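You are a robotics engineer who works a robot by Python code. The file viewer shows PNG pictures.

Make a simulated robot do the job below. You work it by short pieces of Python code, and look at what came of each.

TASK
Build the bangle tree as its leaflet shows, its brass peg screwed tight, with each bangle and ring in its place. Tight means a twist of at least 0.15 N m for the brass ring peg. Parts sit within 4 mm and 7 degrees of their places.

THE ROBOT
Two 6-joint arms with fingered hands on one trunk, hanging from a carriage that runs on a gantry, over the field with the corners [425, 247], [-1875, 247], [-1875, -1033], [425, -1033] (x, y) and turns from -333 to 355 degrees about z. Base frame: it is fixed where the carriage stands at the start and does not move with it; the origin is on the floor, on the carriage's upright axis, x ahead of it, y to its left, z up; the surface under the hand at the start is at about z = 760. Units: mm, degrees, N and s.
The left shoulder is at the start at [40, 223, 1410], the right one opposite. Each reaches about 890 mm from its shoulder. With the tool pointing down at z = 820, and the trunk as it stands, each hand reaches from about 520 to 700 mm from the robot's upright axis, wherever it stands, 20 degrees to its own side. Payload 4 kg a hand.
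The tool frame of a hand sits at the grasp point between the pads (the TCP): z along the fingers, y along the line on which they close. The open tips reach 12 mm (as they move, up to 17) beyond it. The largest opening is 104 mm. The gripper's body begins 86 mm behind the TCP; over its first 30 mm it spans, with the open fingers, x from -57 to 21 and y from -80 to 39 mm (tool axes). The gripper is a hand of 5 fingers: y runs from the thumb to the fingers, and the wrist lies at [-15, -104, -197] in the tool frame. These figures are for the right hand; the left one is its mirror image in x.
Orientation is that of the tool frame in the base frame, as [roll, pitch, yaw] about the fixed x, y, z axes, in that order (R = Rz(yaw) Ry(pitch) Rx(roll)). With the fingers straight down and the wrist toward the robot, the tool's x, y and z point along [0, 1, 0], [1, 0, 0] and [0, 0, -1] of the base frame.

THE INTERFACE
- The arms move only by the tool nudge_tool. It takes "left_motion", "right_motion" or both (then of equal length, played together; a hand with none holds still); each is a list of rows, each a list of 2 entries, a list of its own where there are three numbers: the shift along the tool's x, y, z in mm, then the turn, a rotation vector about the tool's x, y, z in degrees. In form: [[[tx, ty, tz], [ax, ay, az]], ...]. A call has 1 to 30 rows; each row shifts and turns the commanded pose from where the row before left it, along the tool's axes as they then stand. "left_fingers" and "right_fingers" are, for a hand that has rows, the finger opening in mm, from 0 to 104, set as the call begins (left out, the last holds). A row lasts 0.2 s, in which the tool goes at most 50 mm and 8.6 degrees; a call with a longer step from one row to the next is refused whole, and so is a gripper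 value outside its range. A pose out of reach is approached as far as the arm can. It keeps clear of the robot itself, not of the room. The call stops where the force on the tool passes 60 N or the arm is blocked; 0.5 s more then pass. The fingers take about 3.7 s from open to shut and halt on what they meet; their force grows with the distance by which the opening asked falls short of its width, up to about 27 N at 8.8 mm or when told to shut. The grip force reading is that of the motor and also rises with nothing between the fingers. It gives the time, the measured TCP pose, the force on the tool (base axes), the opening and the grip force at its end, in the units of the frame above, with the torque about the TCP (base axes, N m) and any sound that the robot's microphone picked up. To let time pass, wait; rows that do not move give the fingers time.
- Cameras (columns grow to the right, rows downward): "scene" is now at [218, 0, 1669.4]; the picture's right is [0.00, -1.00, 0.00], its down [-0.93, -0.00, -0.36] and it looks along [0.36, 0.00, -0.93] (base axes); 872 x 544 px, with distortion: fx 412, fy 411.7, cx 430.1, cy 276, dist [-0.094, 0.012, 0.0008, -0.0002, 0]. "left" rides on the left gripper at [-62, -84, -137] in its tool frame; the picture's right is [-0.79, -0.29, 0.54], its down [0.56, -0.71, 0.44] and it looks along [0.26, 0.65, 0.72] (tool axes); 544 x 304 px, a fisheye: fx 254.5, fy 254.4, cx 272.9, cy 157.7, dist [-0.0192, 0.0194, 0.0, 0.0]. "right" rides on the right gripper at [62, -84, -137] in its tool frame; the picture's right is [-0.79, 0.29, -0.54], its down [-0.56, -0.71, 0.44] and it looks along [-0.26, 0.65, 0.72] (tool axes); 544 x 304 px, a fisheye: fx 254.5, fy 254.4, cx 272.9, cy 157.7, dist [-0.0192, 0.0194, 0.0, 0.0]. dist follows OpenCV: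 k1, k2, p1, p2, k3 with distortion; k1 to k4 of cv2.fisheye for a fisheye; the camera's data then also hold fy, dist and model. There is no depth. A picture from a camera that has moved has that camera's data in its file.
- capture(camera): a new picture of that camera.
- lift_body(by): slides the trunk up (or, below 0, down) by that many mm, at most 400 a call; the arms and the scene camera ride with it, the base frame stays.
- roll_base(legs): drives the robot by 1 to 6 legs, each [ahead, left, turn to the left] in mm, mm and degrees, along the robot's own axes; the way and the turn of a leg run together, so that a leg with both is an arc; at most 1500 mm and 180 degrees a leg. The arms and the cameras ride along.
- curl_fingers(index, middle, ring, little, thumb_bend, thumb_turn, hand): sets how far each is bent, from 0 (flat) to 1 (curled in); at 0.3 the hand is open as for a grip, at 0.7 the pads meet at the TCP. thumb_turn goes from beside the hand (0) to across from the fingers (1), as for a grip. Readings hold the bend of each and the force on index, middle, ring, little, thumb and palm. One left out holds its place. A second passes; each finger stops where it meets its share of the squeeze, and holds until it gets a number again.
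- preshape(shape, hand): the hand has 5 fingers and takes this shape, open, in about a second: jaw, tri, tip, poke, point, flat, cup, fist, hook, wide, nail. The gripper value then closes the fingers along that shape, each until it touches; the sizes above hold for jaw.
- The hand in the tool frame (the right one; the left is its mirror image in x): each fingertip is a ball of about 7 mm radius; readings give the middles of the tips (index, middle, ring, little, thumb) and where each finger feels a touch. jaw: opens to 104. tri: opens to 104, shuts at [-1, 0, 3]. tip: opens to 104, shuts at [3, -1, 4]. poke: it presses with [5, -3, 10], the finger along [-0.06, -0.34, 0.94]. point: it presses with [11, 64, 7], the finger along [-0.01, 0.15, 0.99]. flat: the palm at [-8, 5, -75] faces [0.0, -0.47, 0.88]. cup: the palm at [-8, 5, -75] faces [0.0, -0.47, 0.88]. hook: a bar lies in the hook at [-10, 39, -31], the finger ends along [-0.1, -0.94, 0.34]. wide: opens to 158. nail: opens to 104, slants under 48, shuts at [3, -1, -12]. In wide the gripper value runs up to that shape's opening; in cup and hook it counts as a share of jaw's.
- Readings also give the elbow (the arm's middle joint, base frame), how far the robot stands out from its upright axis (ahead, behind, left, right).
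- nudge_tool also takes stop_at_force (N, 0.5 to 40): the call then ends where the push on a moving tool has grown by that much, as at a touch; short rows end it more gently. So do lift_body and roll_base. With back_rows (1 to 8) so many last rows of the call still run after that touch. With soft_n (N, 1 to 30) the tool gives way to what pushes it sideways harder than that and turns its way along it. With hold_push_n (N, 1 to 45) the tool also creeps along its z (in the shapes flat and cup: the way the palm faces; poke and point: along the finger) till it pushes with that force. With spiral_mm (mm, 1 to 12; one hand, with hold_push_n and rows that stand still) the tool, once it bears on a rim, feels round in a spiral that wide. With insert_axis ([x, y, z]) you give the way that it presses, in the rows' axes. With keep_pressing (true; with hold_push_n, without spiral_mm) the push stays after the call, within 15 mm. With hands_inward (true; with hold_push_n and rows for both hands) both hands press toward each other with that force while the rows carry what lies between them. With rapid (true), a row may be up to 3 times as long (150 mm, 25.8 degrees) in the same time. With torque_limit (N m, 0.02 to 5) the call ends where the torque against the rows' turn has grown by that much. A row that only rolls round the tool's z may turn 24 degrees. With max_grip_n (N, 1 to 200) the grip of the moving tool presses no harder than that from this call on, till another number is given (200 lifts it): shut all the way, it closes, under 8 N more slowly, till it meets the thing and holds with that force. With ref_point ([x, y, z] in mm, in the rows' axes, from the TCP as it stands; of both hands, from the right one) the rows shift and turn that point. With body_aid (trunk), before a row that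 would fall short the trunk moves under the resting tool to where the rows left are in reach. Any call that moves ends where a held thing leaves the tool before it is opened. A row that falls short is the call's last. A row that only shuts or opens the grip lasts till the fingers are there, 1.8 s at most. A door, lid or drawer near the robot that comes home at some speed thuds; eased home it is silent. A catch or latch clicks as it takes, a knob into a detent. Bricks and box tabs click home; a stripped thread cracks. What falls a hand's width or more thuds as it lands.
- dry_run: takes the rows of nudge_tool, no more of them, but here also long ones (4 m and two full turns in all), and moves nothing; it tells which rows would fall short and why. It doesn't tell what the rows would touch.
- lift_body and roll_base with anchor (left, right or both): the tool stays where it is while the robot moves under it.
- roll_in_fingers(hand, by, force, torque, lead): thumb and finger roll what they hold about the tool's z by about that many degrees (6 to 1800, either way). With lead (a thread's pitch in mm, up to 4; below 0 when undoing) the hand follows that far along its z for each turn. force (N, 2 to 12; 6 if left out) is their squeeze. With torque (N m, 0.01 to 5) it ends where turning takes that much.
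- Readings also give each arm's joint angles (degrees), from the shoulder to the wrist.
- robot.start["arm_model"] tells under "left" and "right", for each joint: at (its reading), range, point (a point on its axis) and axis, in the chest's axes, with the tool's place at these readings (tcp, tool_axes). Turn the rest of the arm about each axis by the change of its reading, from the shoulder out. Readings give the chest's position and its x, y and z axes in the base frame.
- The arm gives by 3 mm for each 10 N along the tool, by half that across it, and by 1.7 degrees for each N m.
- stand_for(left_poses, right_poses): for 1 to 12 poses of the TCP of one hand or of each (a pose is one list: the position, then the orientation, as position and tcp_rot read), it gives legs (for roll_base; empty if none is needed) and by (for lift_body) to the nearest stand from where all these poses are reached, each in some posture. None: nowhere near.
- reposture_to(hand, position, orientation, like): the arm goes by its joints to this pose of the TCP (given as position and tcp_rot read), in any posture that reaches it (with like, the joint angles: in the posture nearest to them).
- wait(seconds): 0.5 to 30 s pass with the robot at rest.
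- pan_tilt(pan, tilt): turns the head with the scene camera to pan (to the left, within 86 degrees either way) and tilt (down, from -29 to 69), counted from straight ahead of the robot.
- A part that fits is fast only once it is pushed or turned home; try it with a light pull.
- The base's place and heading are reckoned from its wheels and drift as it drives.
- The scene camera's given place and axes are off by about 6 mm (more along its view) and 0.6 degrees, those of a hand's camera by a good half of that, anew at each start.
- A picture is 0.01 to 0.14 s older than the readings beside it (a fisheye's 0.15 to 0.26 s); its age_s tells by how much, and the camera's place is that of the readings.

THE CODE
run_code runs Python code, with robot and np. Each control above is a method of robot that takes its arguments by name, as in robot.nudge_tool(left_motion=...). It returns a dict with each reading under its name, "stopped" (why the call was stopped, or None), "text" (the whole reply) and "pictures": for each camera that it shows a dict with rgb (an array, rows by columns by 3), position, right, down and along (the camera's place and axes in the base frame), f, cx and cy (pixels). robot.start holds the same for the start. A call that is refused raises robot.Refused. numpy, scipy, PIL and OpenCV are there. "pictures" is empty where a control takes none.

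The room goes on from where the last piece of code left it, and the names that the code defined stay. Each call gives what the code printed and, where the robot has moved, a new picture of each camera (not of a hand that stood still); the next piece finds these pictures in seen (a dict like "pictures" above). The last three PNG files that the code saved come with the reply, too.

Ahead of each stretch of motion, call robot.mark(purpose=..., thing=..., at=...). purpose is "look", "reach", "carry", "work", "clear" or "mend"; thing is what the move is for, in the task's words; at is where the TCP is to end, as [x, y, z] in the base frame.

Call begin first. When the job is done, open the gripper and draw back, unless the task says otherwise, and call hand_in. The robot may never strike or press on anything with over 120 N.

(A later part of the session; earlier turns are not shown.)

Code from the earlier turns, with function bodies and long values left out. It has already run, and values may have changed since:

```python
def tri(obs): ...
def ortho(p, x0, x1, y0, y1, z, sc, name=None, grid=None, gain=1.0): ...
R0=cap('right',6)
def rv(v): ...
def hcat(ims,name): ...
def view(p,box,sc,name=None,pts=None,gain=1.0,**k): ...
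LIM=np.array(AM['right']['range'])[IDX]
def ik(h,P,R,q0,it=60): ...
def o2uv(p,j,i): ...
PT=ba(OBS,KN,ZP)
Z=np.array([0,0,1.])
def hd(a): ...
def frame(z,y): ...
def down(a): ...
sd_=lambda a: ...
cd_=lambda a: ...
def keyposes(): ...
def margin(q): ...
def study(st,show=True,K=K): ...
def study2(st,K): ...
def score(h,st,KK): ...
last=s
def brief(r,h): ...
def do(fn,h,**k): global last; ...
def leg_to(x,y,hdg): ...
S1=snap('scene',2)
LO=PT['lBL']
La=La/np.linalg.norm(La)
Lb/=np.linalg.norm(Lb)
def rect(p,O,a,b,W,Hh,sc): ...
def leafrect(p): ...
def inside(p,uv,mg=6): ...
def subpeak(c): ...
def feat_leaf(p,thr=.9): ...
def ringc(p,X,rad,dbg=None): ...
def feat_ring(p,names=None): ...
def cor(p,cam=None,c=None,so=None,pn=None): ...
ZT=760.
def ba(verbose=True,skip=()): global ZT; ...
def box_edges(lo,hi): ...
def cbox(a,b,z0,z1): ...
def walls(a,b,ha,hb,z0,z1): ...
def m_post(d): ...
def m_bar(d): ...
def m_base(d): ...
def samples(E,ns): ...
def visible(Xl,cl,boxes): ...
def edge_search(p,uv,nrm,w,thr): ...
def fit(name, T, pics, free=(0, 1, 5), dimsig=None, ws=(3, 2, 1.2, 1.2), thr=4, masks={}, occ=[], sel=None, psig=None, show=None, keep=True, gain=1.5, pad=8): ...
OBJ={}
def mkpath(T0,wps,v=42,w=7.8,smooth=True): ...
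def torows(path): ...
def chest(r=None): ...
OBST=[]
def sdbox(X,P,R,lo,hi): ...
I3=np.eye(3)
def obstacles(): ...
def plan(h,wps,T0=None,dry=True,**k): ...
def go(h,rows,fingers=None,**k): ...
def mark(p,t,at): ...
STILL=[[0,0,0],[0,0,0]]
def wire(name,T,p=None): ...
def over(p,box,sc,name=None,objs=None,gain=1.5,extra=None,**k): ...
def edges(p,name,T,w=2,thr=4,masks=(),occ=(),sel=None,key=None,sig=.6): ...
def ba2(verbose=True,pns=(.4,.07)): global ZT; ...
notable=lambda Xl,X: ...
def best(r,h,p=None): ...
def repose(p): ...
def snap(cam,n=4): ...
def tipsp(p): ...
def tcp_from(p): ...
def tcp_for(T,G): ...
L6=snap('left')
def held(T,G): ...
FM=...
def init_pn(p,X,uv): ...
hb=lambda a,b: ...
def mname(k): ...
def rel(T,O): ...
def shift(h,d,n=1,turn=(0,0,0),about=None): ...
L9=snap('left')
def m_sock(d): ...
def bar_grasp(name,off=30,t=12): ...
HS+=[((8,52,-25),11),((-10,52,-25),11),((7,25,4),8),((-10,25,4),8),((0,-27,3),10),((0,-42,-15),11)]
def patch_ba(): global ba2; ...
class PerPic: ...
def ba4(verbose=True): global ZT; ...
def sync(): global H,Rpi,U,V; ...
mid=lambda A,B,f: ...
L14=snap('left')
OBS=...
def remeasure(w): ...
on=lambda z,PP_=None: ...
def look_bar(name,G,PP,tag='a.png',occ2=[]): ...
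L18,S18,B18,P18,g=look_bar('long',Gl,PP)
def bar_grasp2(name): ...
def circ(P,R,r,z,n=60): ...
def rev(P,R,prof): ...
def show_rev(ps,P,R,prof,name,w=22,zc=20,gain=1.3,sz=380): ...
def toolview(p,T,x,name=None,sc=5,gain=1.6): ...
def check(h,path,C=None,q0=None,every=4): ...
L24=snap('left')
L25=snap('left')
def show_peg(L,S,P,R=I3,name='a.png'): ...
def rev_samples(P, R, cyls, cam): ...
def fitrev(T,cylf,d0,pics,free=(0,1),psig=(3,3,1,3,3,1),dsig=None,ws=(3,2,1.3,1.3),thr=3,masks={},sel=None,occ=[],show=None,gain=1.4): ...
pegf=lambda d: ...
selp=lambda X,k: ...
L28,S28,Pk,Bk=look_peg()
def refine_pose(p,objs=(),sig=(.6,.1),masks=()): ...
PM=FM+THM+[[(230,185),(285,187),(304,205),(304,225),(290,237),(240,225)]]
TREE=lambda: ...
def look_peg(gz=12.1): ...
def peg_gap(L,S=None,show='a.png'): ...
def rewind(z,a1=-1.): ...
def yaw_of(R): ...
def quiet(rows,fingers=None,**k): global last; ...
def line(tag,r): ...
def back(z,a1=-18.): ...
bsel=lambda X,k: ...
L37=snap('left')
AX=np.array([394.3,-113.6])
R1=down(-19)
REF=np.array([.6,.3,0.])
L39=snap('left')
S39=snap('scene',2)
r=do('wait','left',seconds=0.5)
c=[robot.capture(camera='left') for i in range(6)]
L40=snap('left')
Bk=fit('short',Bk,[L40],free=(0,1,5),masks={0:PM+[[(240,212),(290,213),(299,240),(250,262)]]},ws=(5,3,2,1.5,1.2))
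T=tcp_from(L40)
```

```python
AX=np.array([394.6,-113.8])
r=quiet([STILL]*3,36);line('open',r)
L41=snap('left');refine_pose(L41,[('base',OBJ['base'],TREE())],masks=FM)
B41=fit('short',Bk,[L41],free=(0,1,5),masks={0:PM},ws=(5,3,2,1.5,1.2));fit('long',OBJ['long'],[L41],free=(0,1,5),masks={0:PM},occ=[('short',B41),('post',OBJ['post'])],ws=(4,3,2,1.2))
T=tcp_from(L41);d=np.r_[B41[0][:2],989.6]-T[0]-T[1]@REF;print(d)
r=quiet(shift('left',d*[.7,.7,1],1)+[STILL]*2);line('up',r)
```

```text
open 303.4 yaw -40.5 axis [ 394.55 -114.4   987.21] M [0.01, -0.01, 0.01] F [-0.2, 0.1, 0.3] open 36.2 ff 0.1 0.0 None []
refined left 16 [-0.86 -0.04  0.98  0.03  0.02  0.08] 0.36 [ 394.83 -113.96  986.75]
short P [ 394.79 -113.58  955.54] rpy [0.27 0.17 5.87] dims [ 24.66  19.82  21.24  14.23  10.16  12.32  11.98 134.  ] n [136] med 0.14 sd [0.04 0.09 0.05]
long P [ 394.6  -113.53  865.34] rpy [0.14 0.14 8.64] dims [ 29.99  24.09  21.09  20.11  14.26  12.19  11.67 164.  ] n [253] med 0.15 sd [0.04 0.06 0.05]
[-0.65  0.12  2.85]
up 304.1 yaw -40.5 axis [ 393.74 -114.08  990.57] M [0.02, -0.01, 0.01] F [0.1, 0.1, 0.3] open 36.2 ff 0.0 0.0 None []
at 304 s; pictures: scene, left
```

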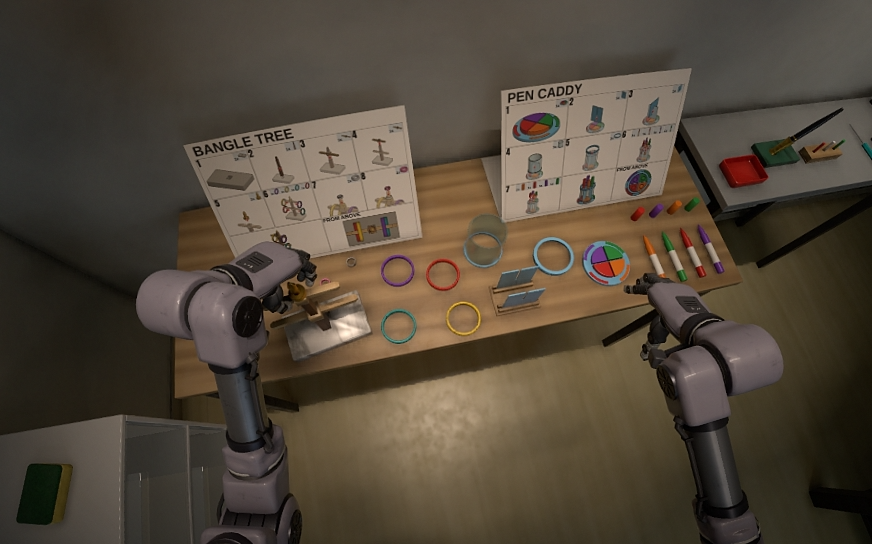

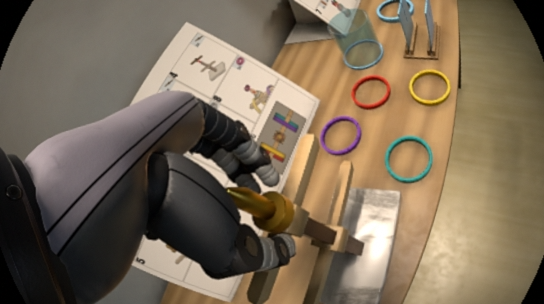

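```python
r=quiet(shift('left',np.array([.3,0,-1.]),1)+[STILL]*7,0);line('grip',r);print(r['left_fingertips'],r.get('left_touch'),r['left_finger forces'])
if r['left_finger forces'][4]>15:
    r=quiet([[[0,0,0],[0,0,2.]]]*22,ref_point=REF.tolist(),torque_limit=0.21);line('turn',r);print(r['left_fingertips'],r.get('left_touch'),r['left_finger forces'])
    r=do('wait','left',seconds=0.5)
L42=snap('left');S42=snap('scene',2);fit('base',OBJ['base'],[S42],occ=TREE(),sel=bsel)
refine_pose(L42,[],masks=FM);fit('base',OBJ['base'],[L42],occ=TREE(),sel=bsel)
Bk=fit('short',B41,[L42],free=(0,1,5),masks={0:PM+[[(240,212),(290,213),(299,240),(250,262)]]},ws=(5,3,2,1.5,1.2));T=tcp_from(L42)
for X in (r['left_touch'][0],r['left_touch'][1],r['left_touch'][4]): print((T[0]+T[1]@X-Bk[0])@Bk[1])
fit('long',OBJ['long'],[L42],free=(0,1,5),masks={0:PM},occ=[('short',Bk),('post',OBJ['post'])],ws=(4,3,2,1.2))
over(L42,(215,110,375,290),5,'a.png',dict(short=Bk),gain=1.4);
```

```text
grip 306.2 yaw -40.3 axis [ 394.93 -114.18  989.39] M [-0.01, -0.06, 0.02] F [-0.1, -0.3, -0.2] open 17.6 ff 10.6 20.5 None []
[[-7.7, 14.8, 4.0], [10.2, 15.1, 4.0], [27.3, -5.7, -64.8], [41.2, -8.3, -69.3], [0.1, -19.5, 3.4]] [[-5.2, 10.6, 3.9], [8.8, 10.3, 4.3], None, None, [0.6, -13.8, 2.5]] [10.6, 10.9, 0.0, 0.0, 20.5, 0.1]
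turn 308.0 yaw -48.9 axis [ 394.73 -113.9   989.32] M [0.02, -0.08, 0.3] F [0.6, 0.9, 0.8] open 16.1 ff 14.7 28.3 stopped in row 5 (left hand): the torque grew by the amount asked; the commanded pose is now the measured one [('stopped in row 5 (left hand)', 'the torque grew by the amount asked; the commanded pose is now the measured one')]
[[-7.7, 14.8, 4.0], [9.1, 13.8, 4.5], [27.7, -5.1, -66.1], [42.6, -6.5, -70.1], [-3.0, -18.4, 2.2]] [[-5.3, 11.9, 3.8], [7.6, 11.5, 8.4], None, None, [-1.1, -14.6, 2.1]] [14.7, 19.1, 0.0, 0.1, 28.3, 0.1]
t 308.6 stop: None | P [394.3, -114.3, 989.3] rot [-179.8, -0.6, 41.1] F [1.2, 0.4, 0.5] M [0.02, -0.05, 0.2] open 15.8 gf 27.0 ff [15.1, 17.6, 0.1, 0.0, 26.0, 0.1] q [5.9, 5.0, 0.0, 127.4, 25.6, -100.2, -24.1] chest [-86.7, -240.6, 1350.4]
   extra {'left_mean force': [0.3, 0.32, -0.02], 'left_touch': [[-4.8, 12.6, 3.6], [6.6, 11.0, 8.5], None, None, [-1.1, -14.0, 3.7]], 'right_mean force': [-0.19, -0.12, 0.29]}
base P [ 393.59 -113.46  760.64] rpy [-0.    0.    9.77] dims [ 98.61 168.69  26.45  25.38  18.55] n [108] med 0.18 sd [0.15 0.15 0.18]
refined left 14 [ 0.08  0.09  0.64 -0.03  0.07  0.05] 0.36 [ 394.54 -113.44  988.7 ]
base P [ 393.64 -113.1   760.64] rpy [-0.    0.    9.87] dims [ 98.61 168.69  26.45  25.38  18.55] n [71] med 0.27 sd [0.14 0.17 0.18]
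short P [ 394.26 -113.36  955.54] rpy [0.27 0.17 4.95] dims [ 24.66  19.82  21.24  14.23  10.16  12.32  11.98 134.  ] n [141] med 0.2 sd [0.04 0.14 0.05]
[  3.74 -12.94  29.51]
[12.05 -4.9  24.72]
[-8.94 10.74 29.45]
long P [ 394.2  -113.77  865.34] rpy [0.14 0.14 7.99] dims [ 29.99  24.09  21.09  20.11  14.26  12.19  11.67 164.  ] n [244] med 0.19 sd [0.04 0.08 0.05]
at 309 s; pictures: scene, left, a.png
```

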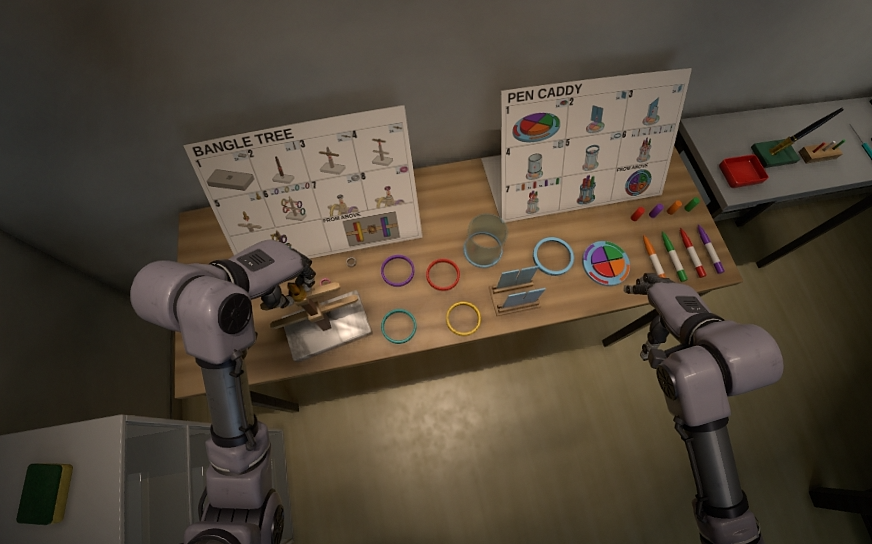

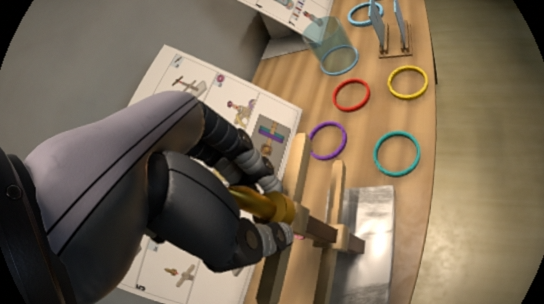

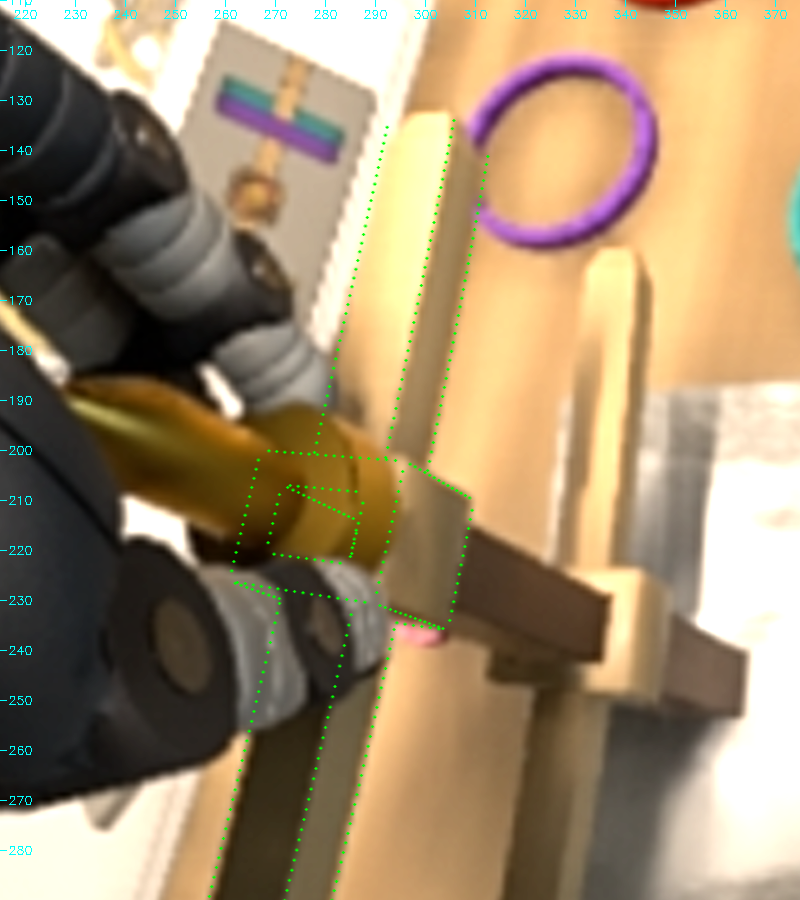

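```python
mark('clear','brass peg',np.r_[AX,1050])
r=quiet([[[0,0,0],[0,0,-2.1]]]*5+[STILL],ref_point=REF.tolist());line('ease',r)
r=quiet([STILL]*3,40);line('open',r)
L43=snap('left');refine_pose(L43,[],masks=FM);OBJ['base']=fit('base',OBJ['base'],[L43,S42],occ=TREE(),sel=bsel)
B43=fit('short',Bk,[L43],free=(0,1,5),masks={0:PM},ws=(5,3,2,1.5,1.2));Bl43=fit('long',OBJ['long'],[L43],free=(0,1,5),masks={0:PM},occ=[('short',B43),('post',OBJ['post'])],ws=(4,3,2,1.2))
OBJ['short']=B43;OBJ['long']=Bl43;OBJ['post']=(OBJ['base'][0]+Z*5,OBJ['post'][1])
over(L43,(215,110,415,300),5,'a.png',gain=1.4);
bangf=lambda d:[(d[0],d[1],0,d[2])]
BG={}
for n,ps in dict(purple=[L14,L28,L24,R0],teal=[L14,L18,L37,R0],red=[L18,L28,R0,R1],yellow=[L28,L37,L43,R1]).items():
    BG[n]=fitrev((np.r_[PT[n][:2],ZT],I3),bangf,[31,37,11],ps,dsig=[2,2,3],show='b.png' if n=='teal' else None)
for n,ps in dict(pink=[L24,L25,L37,R0],silver=[L18,L24,L37,R0]).items():
    BG[n]=fitrev((np.r_[PT[n][:2],ZT],I3),bangf,[8,11,6],ps,dsig=[2,2,3],show='c.png' if n=='silver' else None,ws=(2,1.3,1.3))
```

```text
ease 310.4 yaw -38.9 axis [ 395.14 -114.38  989.35] M [-0.05, 0.0, -0.05] F [-0.5, 0.3, -0.2] open 14.5 ff 16.5 25.0 None []
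open 312.2 yaw -38.8 axis [ 393.56 -113.72  990.22] M [0.04, 0.01, 0.0] F [0.2, -0.6, -0.6] open 40.4 ff 0.0 0.1 None []
refined left 16 [-0.27 -0.21  0.85  0.03  0.01  0.04] 0.27 [ 393.56 -114.09  989.69]
base P [ 393.45 -113.29  760.64] rpy [-0.   0.   9.7] dims [ 98.61 168.69  26.45  25.38  18.55] n [48, 108] med 0.18 sd [0.1  0.11 0.12]
short P [ 394.31 -113.43  955.54] rpy [0.27 0.17 8.83] dims [ 24.66  19.82  21.24  14.23  10.16  12.32  11.98 134.  ] n [133] med 0.19 sd [0.04 0.09 0.05]
long P [ 394.42 -113.47  865.34] rpy [ 0.14  0.14 11.94] dims [ 29.99  24.09  21.09  20.11  14.26  12.19  11.67 164.  ] n [257] med 0.14 sd [0.04 0.06 0.05]
rev P [ 491.66 -281.74  760.61] axis [0.0, 0.0, 1.0] dims [31.83 36.86  9.13] n [150, 153, 152, 156] med 0.18 sd [0.06 0.07]
rev P [ 365.06 -261.87  760.61] axis [0.0, 0.0, 1.0] dims [32.07 36.74  8.9 ] n [154, 154, 138, 156] med 0.23 sd [0.05 0.08]
Traceback (most recent call last):
  File "code83", line 12, in <module>
    BG[n]=fitrev((np.r_[PT[n][:2],ZT],I3),bangf,[31,37,11],ps,dsig=[2,2,3],show='b.png' if n=='teal' else None)
          ~~~~~~^^^^^^^^^^^^^^^^^^^^^^^^^^^^^^^^^^^^^^^^^^^^^^^^^^^^^^^^^^^^^^^^^^^^^^^^^^^^^^^^^^^^^^^^^^^^^^^
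  File "code61", line 16, in fitrev
    P0,R0_=T;free=list(free);d0=np.array(d0,float);ds=np.zeros(len(d0)) if dsig is None else np.array(dsig,float);di=np.nonzero(ds)[0];x=np.zeros(len(free)+len(di));psig=np.array(psig,float);pcs=[cor(p) for p in pics]
                                                                                                                                                                                                    ~~~^^^
  File "code14", line 5, in cor
    raw=p.get('raw',p);cam=raw['cam'];c=CAL[cam] if c is None else c
        ^^^^^
AttributeError: 'numpy.ndarray' object has no attribute 'get'
at 312 s; pictures: scene, left, a.png, b.png
```

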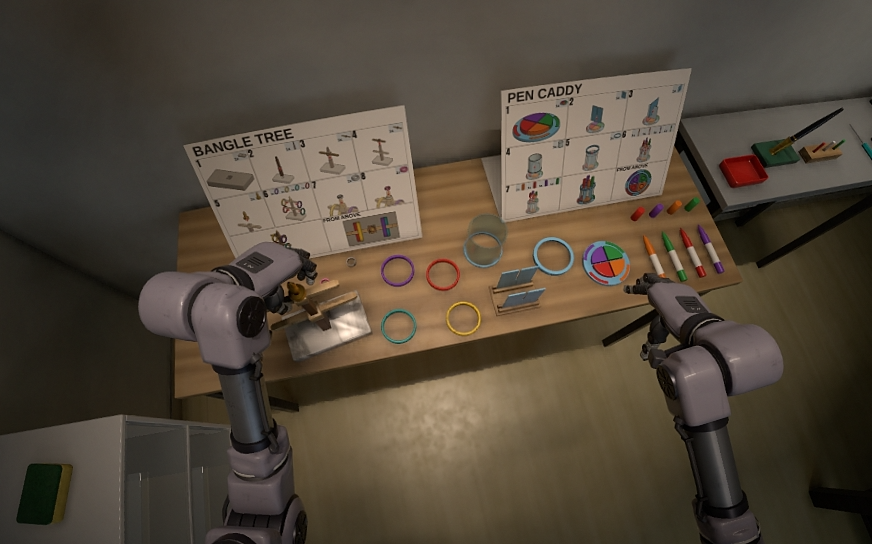

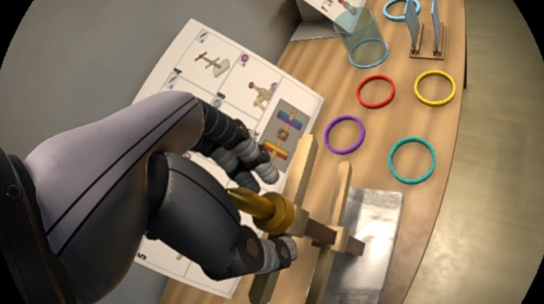

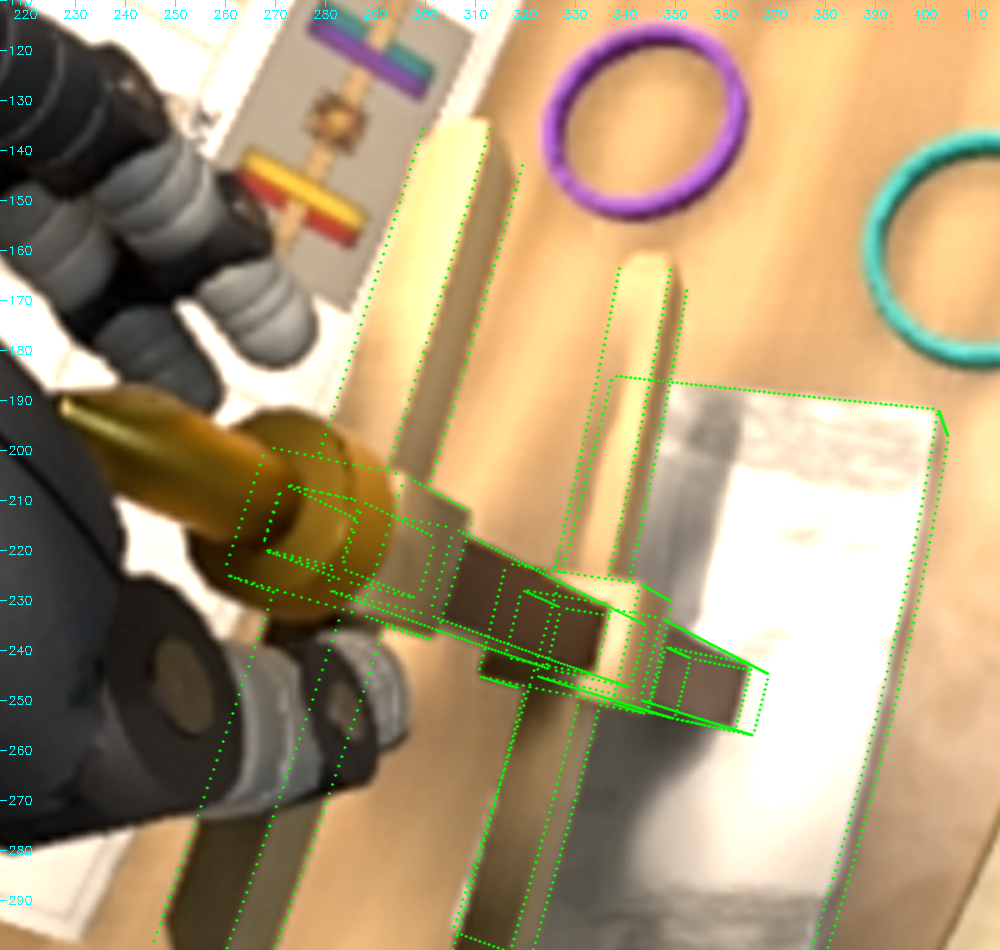

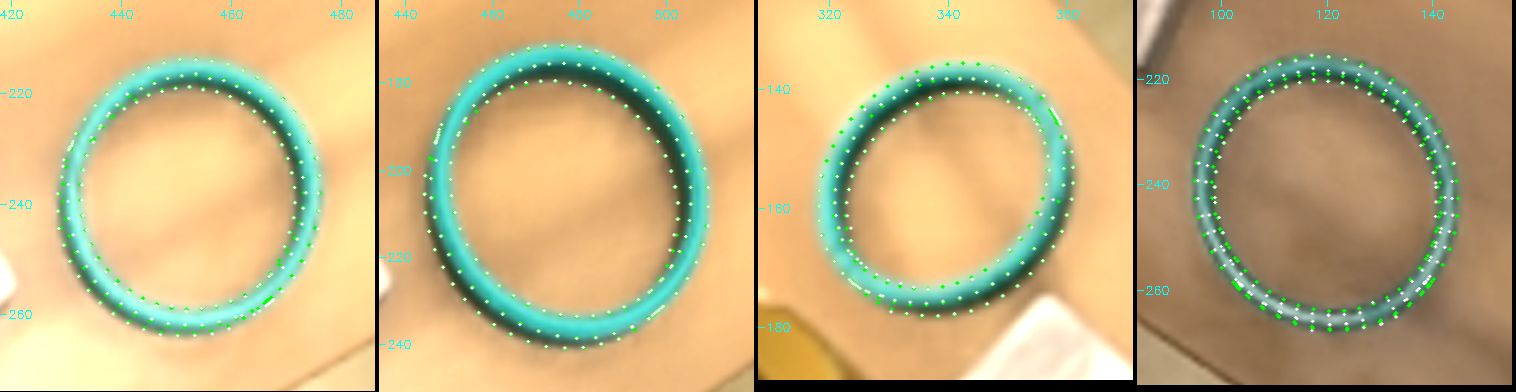

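```python
R1p=[o[0] for o in OBS if o[0]['cam']=='right' and o[0]['stand']==1][0]
for n,ps in dict(red=[L18,L28,R0,R1p],yellow=[L28,L37,L43,R1p]).items():
    BG[n]=fitrev((np.r_[PT[n][:2],ZT],I3),bangf,[31,37,11],ps,dsig=[2,2,3])
for n,ps in dict(pink=[L24,L25,L37,R0],silver=[L18,L24,L37,R0]).items():
    BG[n]=fitrev((np.r_[PT[n][:2],ZT],I3),bangf,[8,11,6],ps,dsig=[2,2,3],show='c.png' if n=='silver' else None,ws=(2,1.3,1.3))
ortho(cor(S1),280,620,-640,-200,ZT,3,'a.png',20,1.3)
hcat([over(L9,(245,0,305,70),10,None,{},extra=rev(BG['teal'][0],I3,[(37,0),(37,10)])),over(L6,(280,0,340,70),10,None,{},extra=rev(BG['teal'][0],I3,[(37,0),(37,10)]))],'b.png')
print(tri([(cor(S1),(497,281)),(cor(R1p),(120,82))]),tri([(cor(S1),(502,304.5)),(cor(R1p),(106,105))]))
```

```text
rev P [ 461.27 -378.17  760.61] axis [0.0, 0.0, 1.0] dims [32.05 36.68  9.1 ] n [154, 146, 154, 144] med 0.22 sd [0.08 0.08]
rev P [ 353.37 -398.93  760.61] axis [0.0, 0.0, 1.0] dims [32.   36.64  9.96] n [154, 154, 155, 156] med 0.27 sd [0.07 0.09]
rev P [ 494.54 -118.41  760.61] axis [0.0, 0.0, 1.0] dims [ 8.42 11.18  6.61] n [151, 148, 149, 154] med 0.23 sd [0.05 0.06]
rev P [ 533.12 -181.85  760.61] axis [0.0, 0.0, 1.0] dims [ 9.7  10.3   5.92] n [152, 150, 148, 155] med 0.29 sd [0.08 0.08]
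(array([ 407.54, -483.25,  853.46]), [4.282492354782564, 4.282492354782716]) (array([ 358.99, -483.35,  850.46]), [0.006170077924023684, 0.006170077924156923])
at 312 s; pictures: c.png, a.png, b.png
```

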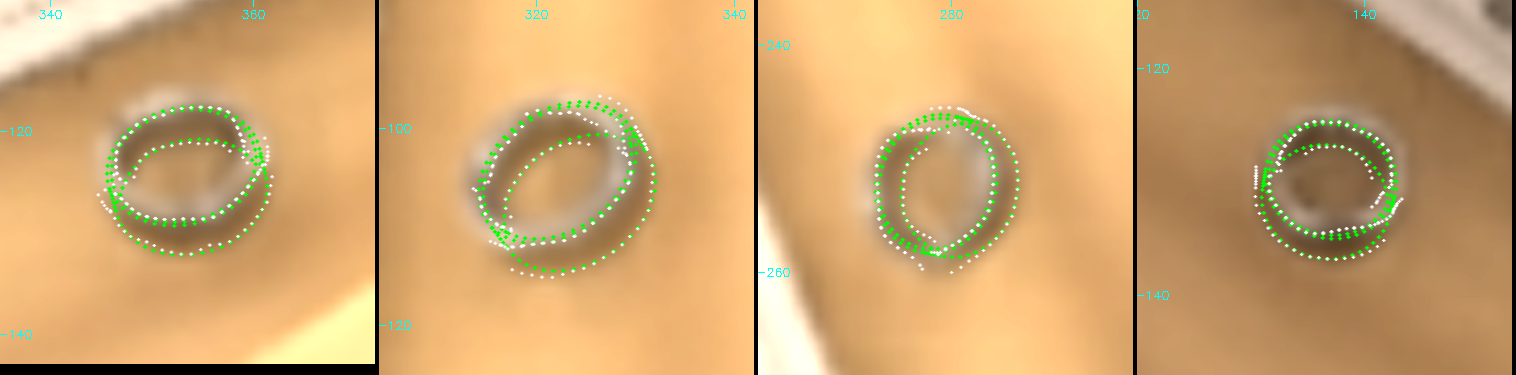

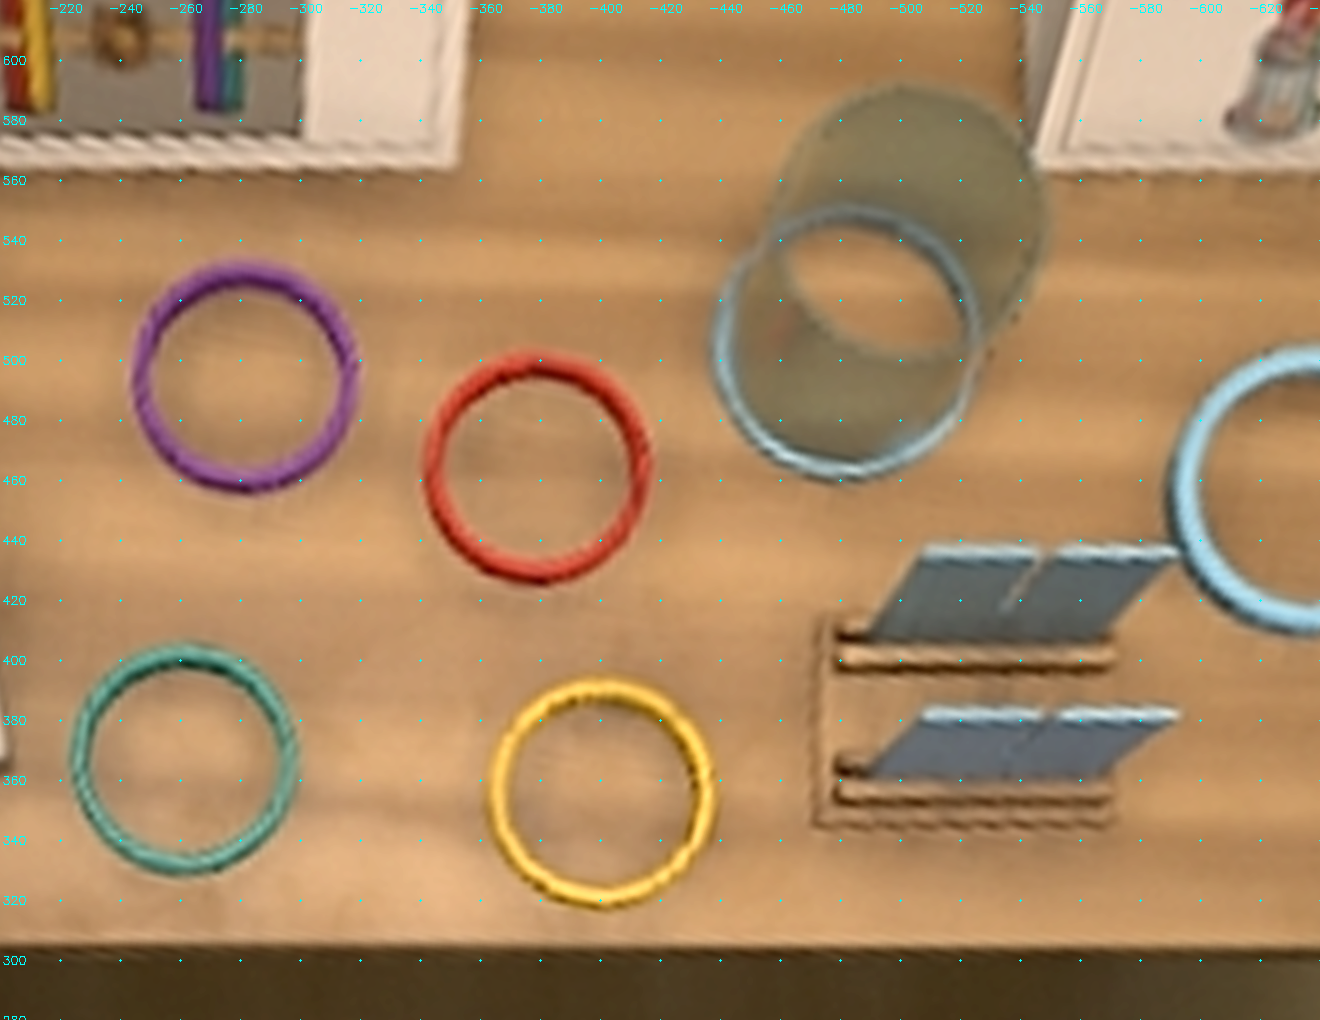

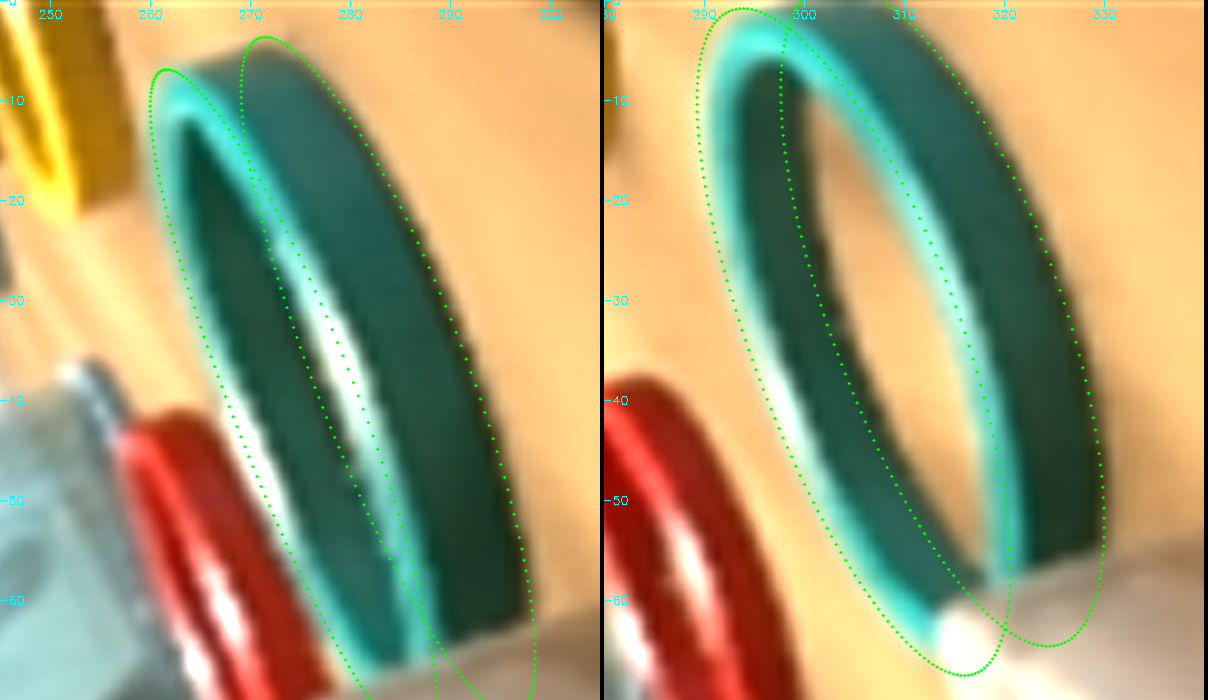

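```python
BD=[32,36.8,10]
def set_obst():
    OBST[:]=[('post',*OBJ['post'],*cbox(20,15,0,222)),('long',*OBJ['long'],*cbox(12,168,4,17)),('short',*OBJ['short'],*cbox(12,134,4,17)),('peg',*OBJ['short'],*cbox(22,22,21,73)),
      ('tube',np.array([505,-481,ZT])+WOFF,rv([0,0,-60]),*cbox(90,90,0,98)),('rack',np.array([379,-521,ZT])+WOFF,I3,*cbox(70,100,0,14)),('plates',np.array([382,-526,ZT])+WOFF,I3,*cbox(52,84,0,95)),
      ('leaf2',LO+[0,-612,0],np.c_[La,Lb,np.cross(La,Lb)],np.array([0,0,-3]),np.array([422,302,0]))]
    for n,T in HUNG.items(): OBST.append((n,*T,*cbox(68,68,0,10)))
WOFF=np.zeros(3);HUNG={};set_obst()
SPOT=dict(yellow=('short',1,40),red=('long',1,50),purple=('short',-1,40),teal=('long',-1,50))
def hang_pose(n,roll,out=0,up=0):
    bar,sg,d=SPOT[n];P,R=OBJ[bar];v=R[:,1]*sg;u=R[:,0]
    c=P+v*(d+out)+Z*(16.5-31.4+up);Rt=frame(-v,u*cd_(roll)-Z*sd_(roll));return c,Rt   # bangle centre, tool axes
def hang_tcp(n,roll,out=0,up=0,g=(0,0,6.)):
    c,R=hang_pose(n,roll,out,up);return c-R@np.array(g),R
def pick(n,a,z=0): return BG[n][0]+Z*(11+z),down(a)
qh=[-4,44,57,125,-60,10]
KC=[pick('yellow',-40)+([-8,-15,95,15,-60,-50],),pick('yellow',-40,50)+([-8,-15,95,15,-60,-50],),pick('red',-20)+([0,-15,85,0,-50,-25],),pick('red',-20,50)+([0,-15,85,0,-50,-25],),
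    hang_tcp('yellow',40,50,20)+(qh,),hang_tcp('yellow',40)+(qh,),hang_tcp('red',30,55,20)+(qh,),hang_tcp('red',30)+(qh,)]
def score2(h,st,KK):
    Rb=rv([0,0,st[2]]);C=np.array([st[0],st[1],st[3]]);m=99;qs=[]
    for P,R,q0 in KK:
        q,e=ik(h,Rb.T@(P-C),Rb.T@R,q0,25);qs.append(np.round(q).astype(int).tolist())
        m=min(m,-e if e>1 else min(q[1]+12,(q[2]-15)*.6,140-q[2],(abs(q[4])-18)*.7,115-abs(q[4]),172-abs(q[5]),(164-abs(q[3]))*.5))
        if m<-3: break
    return round(float(m),1),qs
res=[]
for hh in (0,-12,-24):
  for x in (-130,-90,-50):
    for y in (-330,-380,-430,-480,-530,-580):
        res.append((score2('left',[x,y,hh,1350],KC),hh,x,y))
res.sort(key=lambda r:-r[0][0])
for r_ in res[:5]: print(r_)
qr=[2,17,68,95,-69,11]
KD=[pick('purple',25)+([9,8,70,34,-50,-44],),pick('teal',10)+([-14,8,94,31,-49,-40],),pick('teal',10,50)+([-14,8,94,31,-49,-40],),hang_tcp('purple',30,50,20)+(qr,),hang_tcp('teal',25)+(qr,),
    pick('silver',65)+([25,5,55,35,-65,-65],),pick('pink',80)+([25,5,55,35,-65,-65],),(OBJ['short'][0]+Z*90,down(50),[5,5,120,30,-95,-30]),(OBJ['short'][0]+Z*40,down(50),[5,5,120,30,-95,-30])]
res=[]
for hh in (12,0,-12):
  for x in (-110,-80,-50):
    for y in (-220,-170,-120,-70,-20,30,80):
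        res.append((score2('right',[x,y,hh,1350],KD),hh,x,y))
res.sort(key=lambda r:-r[0][0])
for r_ in res[:5]: print(r_)
```

```text
((1.3, [[-8, -9, 100, 11, -60, -35], [-8, -10, 109, 9, -69, -33], [6, -6, 82, 0, -52, -9], [6, -7, 92, -1, -61, -9], [-21, 69, 62, 159, -62, 13], [-21, 65, 70, 155, -53, 15], [12, 50, 17, 136, -83, -8], [-2, 48, 41, 144, -68, -3]]), -12, -90, -480)
((-3.9, [[0, -14, 90, 6, -58, -34], [0, -16, 99, 3, -67, -33]]), -12, -130, -430)
((-4.3, [[6, -23, 80, 1, -58, -44]]), 0, -130, -430)
((-4.5, [[-1, -16, 89, -5, -53, -20]]), -24, -130, -330)
((-4.5, [[-10, -14, 100, 0, -55, -23], [-10, -17, 109, -2, -64, -24]]), -24, -90, -380)
((9.5, [[12, 23, 71, 39, -50, -27], [-14, 19, 98, 15, -47, 6], [-16, 23, 107, 16, -54, 11], [-4, 47, 86, 121, -57, 28], [9, 31, 58, 113, -69, 6], [39, 16, 36, 50, -64, -79], [33, 10, 48, 46, -74, -83], [14, 14, 128, 37, -105, -16], [9, 12, 124, 33, -98, -21]]), 12, -110, 30)
((5.8, [[5, 24, 78, 38, -50, -23], [-19, 20, 102, 14, -45, 8], [-21, 24, 112, 14, -52, 13], [-11, 51, 91, 127, -52, 26], [2, 32, 66, 116, -66, 7], [28, 16, 54, 50, -68, -72], [24, 10, 62, 46, -77, -78], [10, 14, 134, 37, -106, -14], [4, 12, 130, 33, -99, -20]]), 12, -80, 30)
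((5.0, [[6, 30, 74, 47, -48, -28], [-21, 28, 100, 21, -40, 10], [-25, 35, 109, 21, -45, 18], [-10, 55, 82, 135, -58, 19], [5, 36, 56, 120, -72, 2], [29, 21, 49, 55, -69, -77], [24, 16, 60, 51, -78, -82], [3, 37, 135, 52, -90, -5], [-1, 31, 130, 47, -86, -12]]), 12, -80, 80)
((4.0, [[12, 17, 73, 30, -51, -23], [-12, 11, 99, 8, -50, 5], [-13, 13, 108, 8, -58, 7], [-4, 41, 92, 111, -53, 36], [7, 26, 66, 108, -64, 11], [37, 11, 41, 45, -63, -74], [33, 5, 48, 41, -72, -80], [17, -2, 125, 21, -111, -25], [12, -2, 122, 20, -102, -28]]), 12, -110, -20)
((1.4, [[6, 18, 81, 30, -52, -20], [-17, 10, 103, 7, -49, 6], [-18, 13, 112, 7, -57, 8], [-10, 45, 98, 115, -49, 34], [1, 27, 73, 109, -61, 12], [27, 11, 56, 44, -67, -68], [25, 5, 61, 40, -76, -76], [14, -5, 131, 18, -114, -26], [8, -5, 127, 18, -104, -29]]), 12, -80, -20)
at 312 s; pictures: none, as the robot has not moved
```

```python
import inspect
S2=snap('scene',3)
```

```text
at 312 s; pictures: none, as the robot has not moved
```

```python
print(HS);print(SPOT);print(KC);print(KD);print(BG);print(last['text'])
view(S2,(0,0,872,544),1.5,'a.png')
```

```text
[((62, -84, -137), 20), ((42, -90, -150), 18), ((-15, -104, -197), 50), ((-15, -70, -152), 34), ((0, -35, -115), 24), ((-35, -35, -115), 24), ((5, 10, -88), 17), ((-42, 10, -88), 16), ((8, 35, -68), 12), ((-48, 18, -75), 10), ((5, -45, -70), 20), ((0, -42, -40), 13), ((9, 46, -26), 10), ((-10, 46, -26), 10), ((7, 22, 4), 7), ((-10, 22, 4), 7), ((0, -23, 3), 9), ((0, -34, -14), 10), ((-45, 7, -40), 9), ((-29, 17, -29), 9)]
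{'yellow': ('short', 1, 40), 'red': ('long', 1, 50), 'purple': ('short', -1, 40), 'teal': ('long', -1, 50)}
[(array([ 353.37, -398.93,  771.61]), array([[ 0.64,  0.77, -0.  ],
       [ 0.77, -0.64, -0.  ],
       [-0.  ,  0.  , -1.  ]]), [-8, -15, 95, 15, -60, -50]), (array([ 353.37, -398.93,  821.61]), array([[ 0.64,  0.77, -0.  ],
       [ 0.77, -0.64, -0.  ],
       [-0.  ,  0.  , -1.  ]]), [-8, -15, 95, 15, -60, -50]), (array([ 461.27, -378.17,  771.61]), array([[ 0.34,  0.94, -0.  ],
       [ 0.94, -0.34, -0.  ],
       [-0.  ,  0.  , -1.  ]]), [0, -15, 85, 0, -50, -25]), (array([ 461.27, -378.17,  821.61]), array([[ 0.34,  0.94, -0.  ],
       [ 0.94, -0.34, -0.  ],
       [-0.  ,  0.  , -1.  ]]), [0, -15, 85, 0, -50, -25]), (array([379.57, -18.57, 961.09]), array([[-0.64,  0.76,  0.15],
       [-0.1 ,  0.12, -0.99],
       [-0.76, -0.64, -0.  ]]), [-4, 44, 57, 125, -60, 10]), (array([387.25, -67.98, 940.86]), array([[-0.64,  0.76,  0.15],
       [-0.1 ,  0.12, -0.99],
       [-0.76, -0.64, -0.  ]]), [-4, 44, 57, 125, -60, 10]), (array([371.44,  -4.87, 870.7 ]), array([[-0.49,  0.85,  0.21],
       [-0.1 ,  0.18, -0.98],
       [-0.87, -0.5 , -0.  ]]), [-4, 44, 57, 125, -60, 10]), (array([382.83, -58.68, 850.57]), array([[-0.49,  0.85,  0.21],
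       [-0.1 ,  0.18, -0.98],
       [-0.87, -0.5 , -0.  ]]), [-4, 44, 57, 125, -60, 10])]
[(array([ 491.66, -281.74,  771.61]), array([[-0.42,  0.91, -0.  ],
       [ 0.91,  0.42, -0.  ],
       [ 0.  ,  0.  , -1.  ]]), [9, 8, 70, 34, -50, -44]), (array([ 365.06, -261.87,  771.61]), array([[-0.17,  0.98, -0.  ],
       [ 0.98,  0.17, -0.  ],
       [ 0.  ,  0.  , -1.  ]]), [-14, 8, 94, 31, -49, -40]), (array([ 365.06, -261.87,  821.61]), array([[-0.17,  0.98, -0.  ],
       [ 0.98,  0.17, -0.  ],
       [ 0.  ,  0.  , -1.  ]]), [-14, 8, 94, 31, -49, -40]), (array([ 409.05, -208.29,  960.18]), array([[ 0.5 ,  0.85, -0.15],
       [ 0.07,  0.14,  0.99],
       [ 0.86, -0.5 ,  0.  ]]), [2, 17, 68, 95, -69, 11]), (array([ 406.01, -168.25,  850.3 ]), array([[ 0.42,  0.89, -0.21],
       [ 0.09,  0.19,  0.98],
       [ 0.91, -0.42,  0.  ]]), [2, 17, 68, 95, -69, 11]), (array([ 533.12, -181.85,  771.61]), array([[-0.91,  0.42, -0.  ],
       [ 0.42,  0.91, -0.  ],
       [ 0.  ,  0.  , -1.  ]]), [25, 5, 55, 35, -65, -65]), (array([ 494.54, -118.41,  771.61]), array([[-0.98,  0.17, -0.  ],
       [ 0.17,  0.98, -0.  ],
       [ 0.  ,  0.  , -1.  ]]), [25, 5, 55, 35, -65, -65]), (array([ 394.31, -113.43, 1045.54]), array([[-0.77,  0.64, -0.  ],
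       [ 0.64,  0.77, -0.  ],
       [ 0.  ,  0.  , -1.  ]]), [5, 5, 120, 30, -95, -30]), (array([ 394.31, -113.43,  995.54]), array([[-0.77,  0.64, -0.  ],
       [ 0.64,  0.77, -0.  ],
       [ 0.  ,  0.  , -1.  ]]), [5, 5, 120, 30, -95, -30])]
{'purple': (array([ 491.66, -281.74,  760.61]), array([[1., 0., 0.],
       [0., 1., 0.],
       [0., 0., 1.]]), array([31.83, 36.86,  9.13])), 'teal': (array([ 365.06, -261.87,  760.61]), array([[1., 0., 0.],
       [0., 1., 0.],
       [0., 0., 1.]]), array([32.07, 36.74,  8.9 ])), 'red': (array([ 461.27, -378.17,  760.61]), array([[1., 0., 0.],
       [0., 1., 0.],
       [0., 0., 1.]]), array([32.05, 36.68,  9.1 ])), 'yellow': (array([ 353.37, -398.93,  760.61]), array([[1., 0., 0.],
       [0., 1., 0.],
       [0., 0., 1.]]), array([32.  , 36.64,  9.96])), 'pink': (array([ 494.54, -118.41,  760.61]), array([[1., 0., 0.],
       [0., 1., 0.],
       [0., 0., 1.]]), array([ 8.42, 11.18,  6.61])), 'silver': (array([ 533.12, -181.85,  760.61]), array([[1., 0., 0.],
       [0., 1., 0.],
       [0., 0., 1.]]), array([ 9.7 , 10.3 ,  5.92]))}
time_s: 312.2
left_position: [392.8, -114.1, 990.3]
left_tcp_rot: [-180.0, -0.6, 51.2]
left_ft_force: [0.2, -0.6, -0.6]
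left_mean force: [0.06, 0.12, -0.64]
left_moment: [0.04, 0.01, 0.0]
left_opening: 40.4
left_grasp_force: 0.0
left_shape: tri
left_bend: [0.55, 0.55, 0.95, 0.96, 0.54, 1.0]
left_finger forces: [0.0, 0.0, 0.0, 0.0, 0.1, 0.0]
left_fingertips: [[-8.2, 27.5, 3.0], [10.4, 27.4, 4.6], [26.1, -6.5, -55.3], [42.0, -8.7, -61.6], [0.0, -30.0, 3.2]]
left_joint angles: [4.9, -0.2, 0.0, 128.4, 15.4, -99.1, -19.8]
left_elbow: [58.1, -47.2, 1009.0]
right_position: [240.3, -673.8, 944.7]
right_tcp_rot: [-180.0, -0.1, 78.1]
right_ft_force: [-0.1, 0.7, 0.4]
right_mean force: [-0.02, 0.06, 0.07]
right_moment: [-0.01, -0.03, 0.02]
right_opening: 103.5
right_grasp_force: 0.1
right_shape: jaw
right_bend: [0.3, 0.3, 0.3, 0.3, 0.3, 0.98]
right_finger forces: [0.0, 0.0, 0.1, 0.0, 0.0, 0.1]
right_fingertips: [[11.3, 57.9, 3.3], [-10.6, 58.6, 3.6], [-30.7, 58.3, 0.5], [-54.7, 55.1, -18.1], [0.2, -58.6, 1.9]]
right_joint angles: [-12.9, 28.7, 0.0, 127.5, 18.7, -74.7, 17.6]
right_elbow: [-162.9, -622.1, 1049.5]
left joints allow a turn about the tool's z of: [60.0, -10.0]
trunk travel left (down, up): [-523.0, 277.0]
robot x, y, heading: [-88.2, -242.1, -12.1]
stands out: [508.0, 94.0, 326.0, 461.0]
chest position: [-86.8, -240.6, 1350.4]
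chest axes: [[0.9782, -0.2078, 0.0], [0.2078, 0.9782, 0.0], [0.0, 0.0, 1.0]]
head pan, tilt: [0.0, 68.8]
at 312 s; pictures: a.png
```

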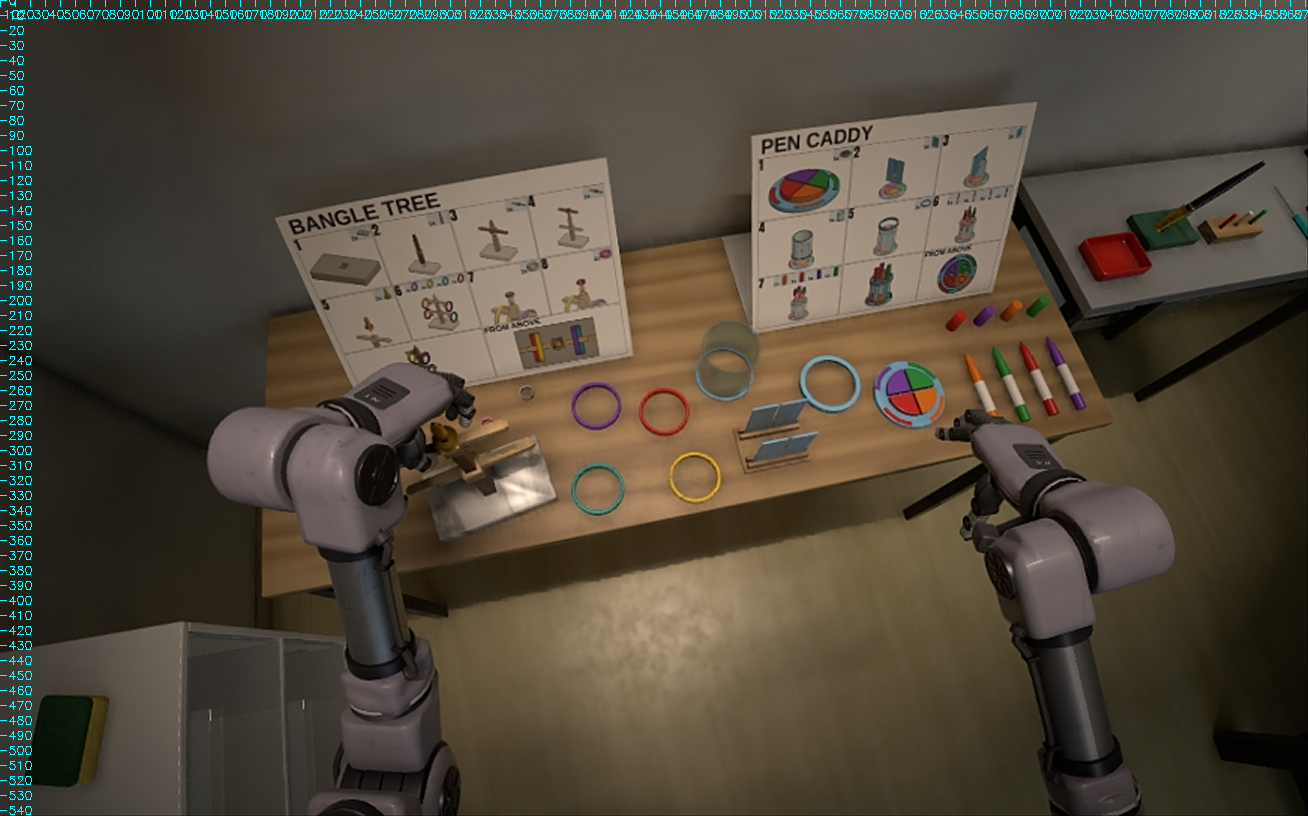

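```python
import time
def marg(q,e): return -e if e>1 else min(q[1]+12,(q[2]-15)*.6,140-q[2],(abs(q[4])-18)*.7,115-abs(q[4]),172-abs(q[5]),(164-abs(q[3]))*.5)
def grp_score(h,st,opts):
    Rb=rv([0,0,st[2]]);C=np.array([st[0],st[1],st[3]]);bst=(-999,None,None)
    for lab,KK in opts:
        m=99;qs=[]
        for P,R,q0 in KK:
            q,e=ik(h,Rb.T@(P-C),Rb.T@R,q0,15);qs.append(np.round(q).astype(int).tolist());m=min(m,marg(q,e))
            if m<bst[0]: break
        if m>bst[0]: bst=(round(float(m),1),lab,qs)
    return bst
GL=[[(r,[(*hang_tcp('red',r,45,15),[-4,44,57,125,-60,10]),(*hang_tcp('red',r),[-4,44,57,125,-60,10])]) for r in (10,25,40)],
    [(a,[(*pick('yellow',a),[-8,-15,95,15,-60,-50])]) for a in (-50,-35)],
    [(r,[(*hang_tcp('yellow',r,45,15),[-4,44,57,125,-60,10]),(*hang_tcp('yellow',r),[-4,44,57,125,-60,10])]) for r in (25,40,55)],
    [(a,[(*pick('red',a),[0,-15,85,0,-50,-25])]) for a in (-40,-20)]]
t=time.time();res=[]
for x in (-120,-80,-40):
  for y in (-300,-360,-420,-480):
    for hg in (-12,-24,-36):
      for z in (1280,1350):
        st=[x,y,hg,z];o=[]
        for g in GL:
            o.append(grp_score('left',st,g))
            if o[-1][0]<0: break
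        res.append((min(a[0] for a in o),st,o))
res.sort(key=lambda a:-a[0]);print(time.time()-t,LIM)
for a in res[:10]: print(a)
```

```text
1.2980897426605225 [[ -66.  170.]
 [ -23.  147.]
 [   2.  144.]
 [-164.  164.]
 [-115.  115.]
 [-172.  172.]]
(5.5, [-80, -480, -12, 1350], [(11.6, 40, [[-4, 53, 39, 141, -72, 8], [-8, 50, 50, 141, -63, 10]]), (5.7, -50, [[-8, -6, 101, 19, -65, -44]]), (5.5, 55, [[-24, 72, 66, 153, -61, 30], [-24, 69, 75, 149, -54, 34]]), (10.9, -40, [[7, -1, 84, 18, -59, -33]])])
(1.1, [-120, -480, -12, 1280], [(7.9, 40, [[-11, 62, 55, 148, -63, 17], [-12, 59, 64, 145, -55, 19]]), (6.5, -50, [[-1, -5, 107, 18, -77, -39]]), (1.1, 55, [[-26, 82, 70, 162, -60, 33], [-25, 80, 78, 157, -52, 37]]), (12.0, -40, [[14, 0, 89, 18, -69, -29]])])
(-1.2, [-120, -420, -12, 1350], [(13.3, 40, [[-6, 51, 55, 137, -59, 15], [-6, 47, 61, 132, -54, 18]]), (-1.2, -50, [[1, -13, 91, 11, -63, -44]])])
(-3.1, [-120, -480, -12, 1350], [(-3.1, 40, [[14, 49, 22, 127, -79, 7], [5, 47, 39, 131, -68, 12]])])
(-4.0, [-80, -420, -12, 1350], [(8.7, 40, [[-16, 54, 61, 147, -56, 11], [-15, 49, 67, 141, -50, 14]]), (-4.0, -50, [[-6, -16, 97, 10, -64, -46]])])
(-4.2, [-120, -420, -12, 1280], [(5.7, 40, [[-20, 63, 72, 153, -49, 18], [-18, 59, 78, 144, -43, 23]]), (-4.2, -50, [[1, -16, 103, 8, -75, -42]])])
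(-6.5, [-40, -420, -12, 1350], [(4.1, 40, [[-25, 56, 66, 156, -54, 5], [-24, 52, 71, 149, -48, 8]]), (-6.5, -35, [[-15, -23, 102, -3, -54, -35]])])
(-6.9, [-120, -480, -24, 1350], [(-6.9, 40, [[-8, 55, 22, 154, -79, 1], [-14, 54, 36, 157, -69, 1]])])
(-8.9, [-120, -360, -12, 1350], [(14.5, 40, [[-13, 49, 71, 135, -47, 21], [-11, 43, 74, 126, -44, 26]]), (-8.9, -50, [[3, -21, 85, 3, -60, -43]])])
(-11.8, [-80, -360, -12, 1280], [(-11.8, 40, [[-33, 68, 87, 164, -36, 7], [-28, 60, 93, 149, -30, 20]])])
at 312 s; pictures: none, as the robot has not moved
```

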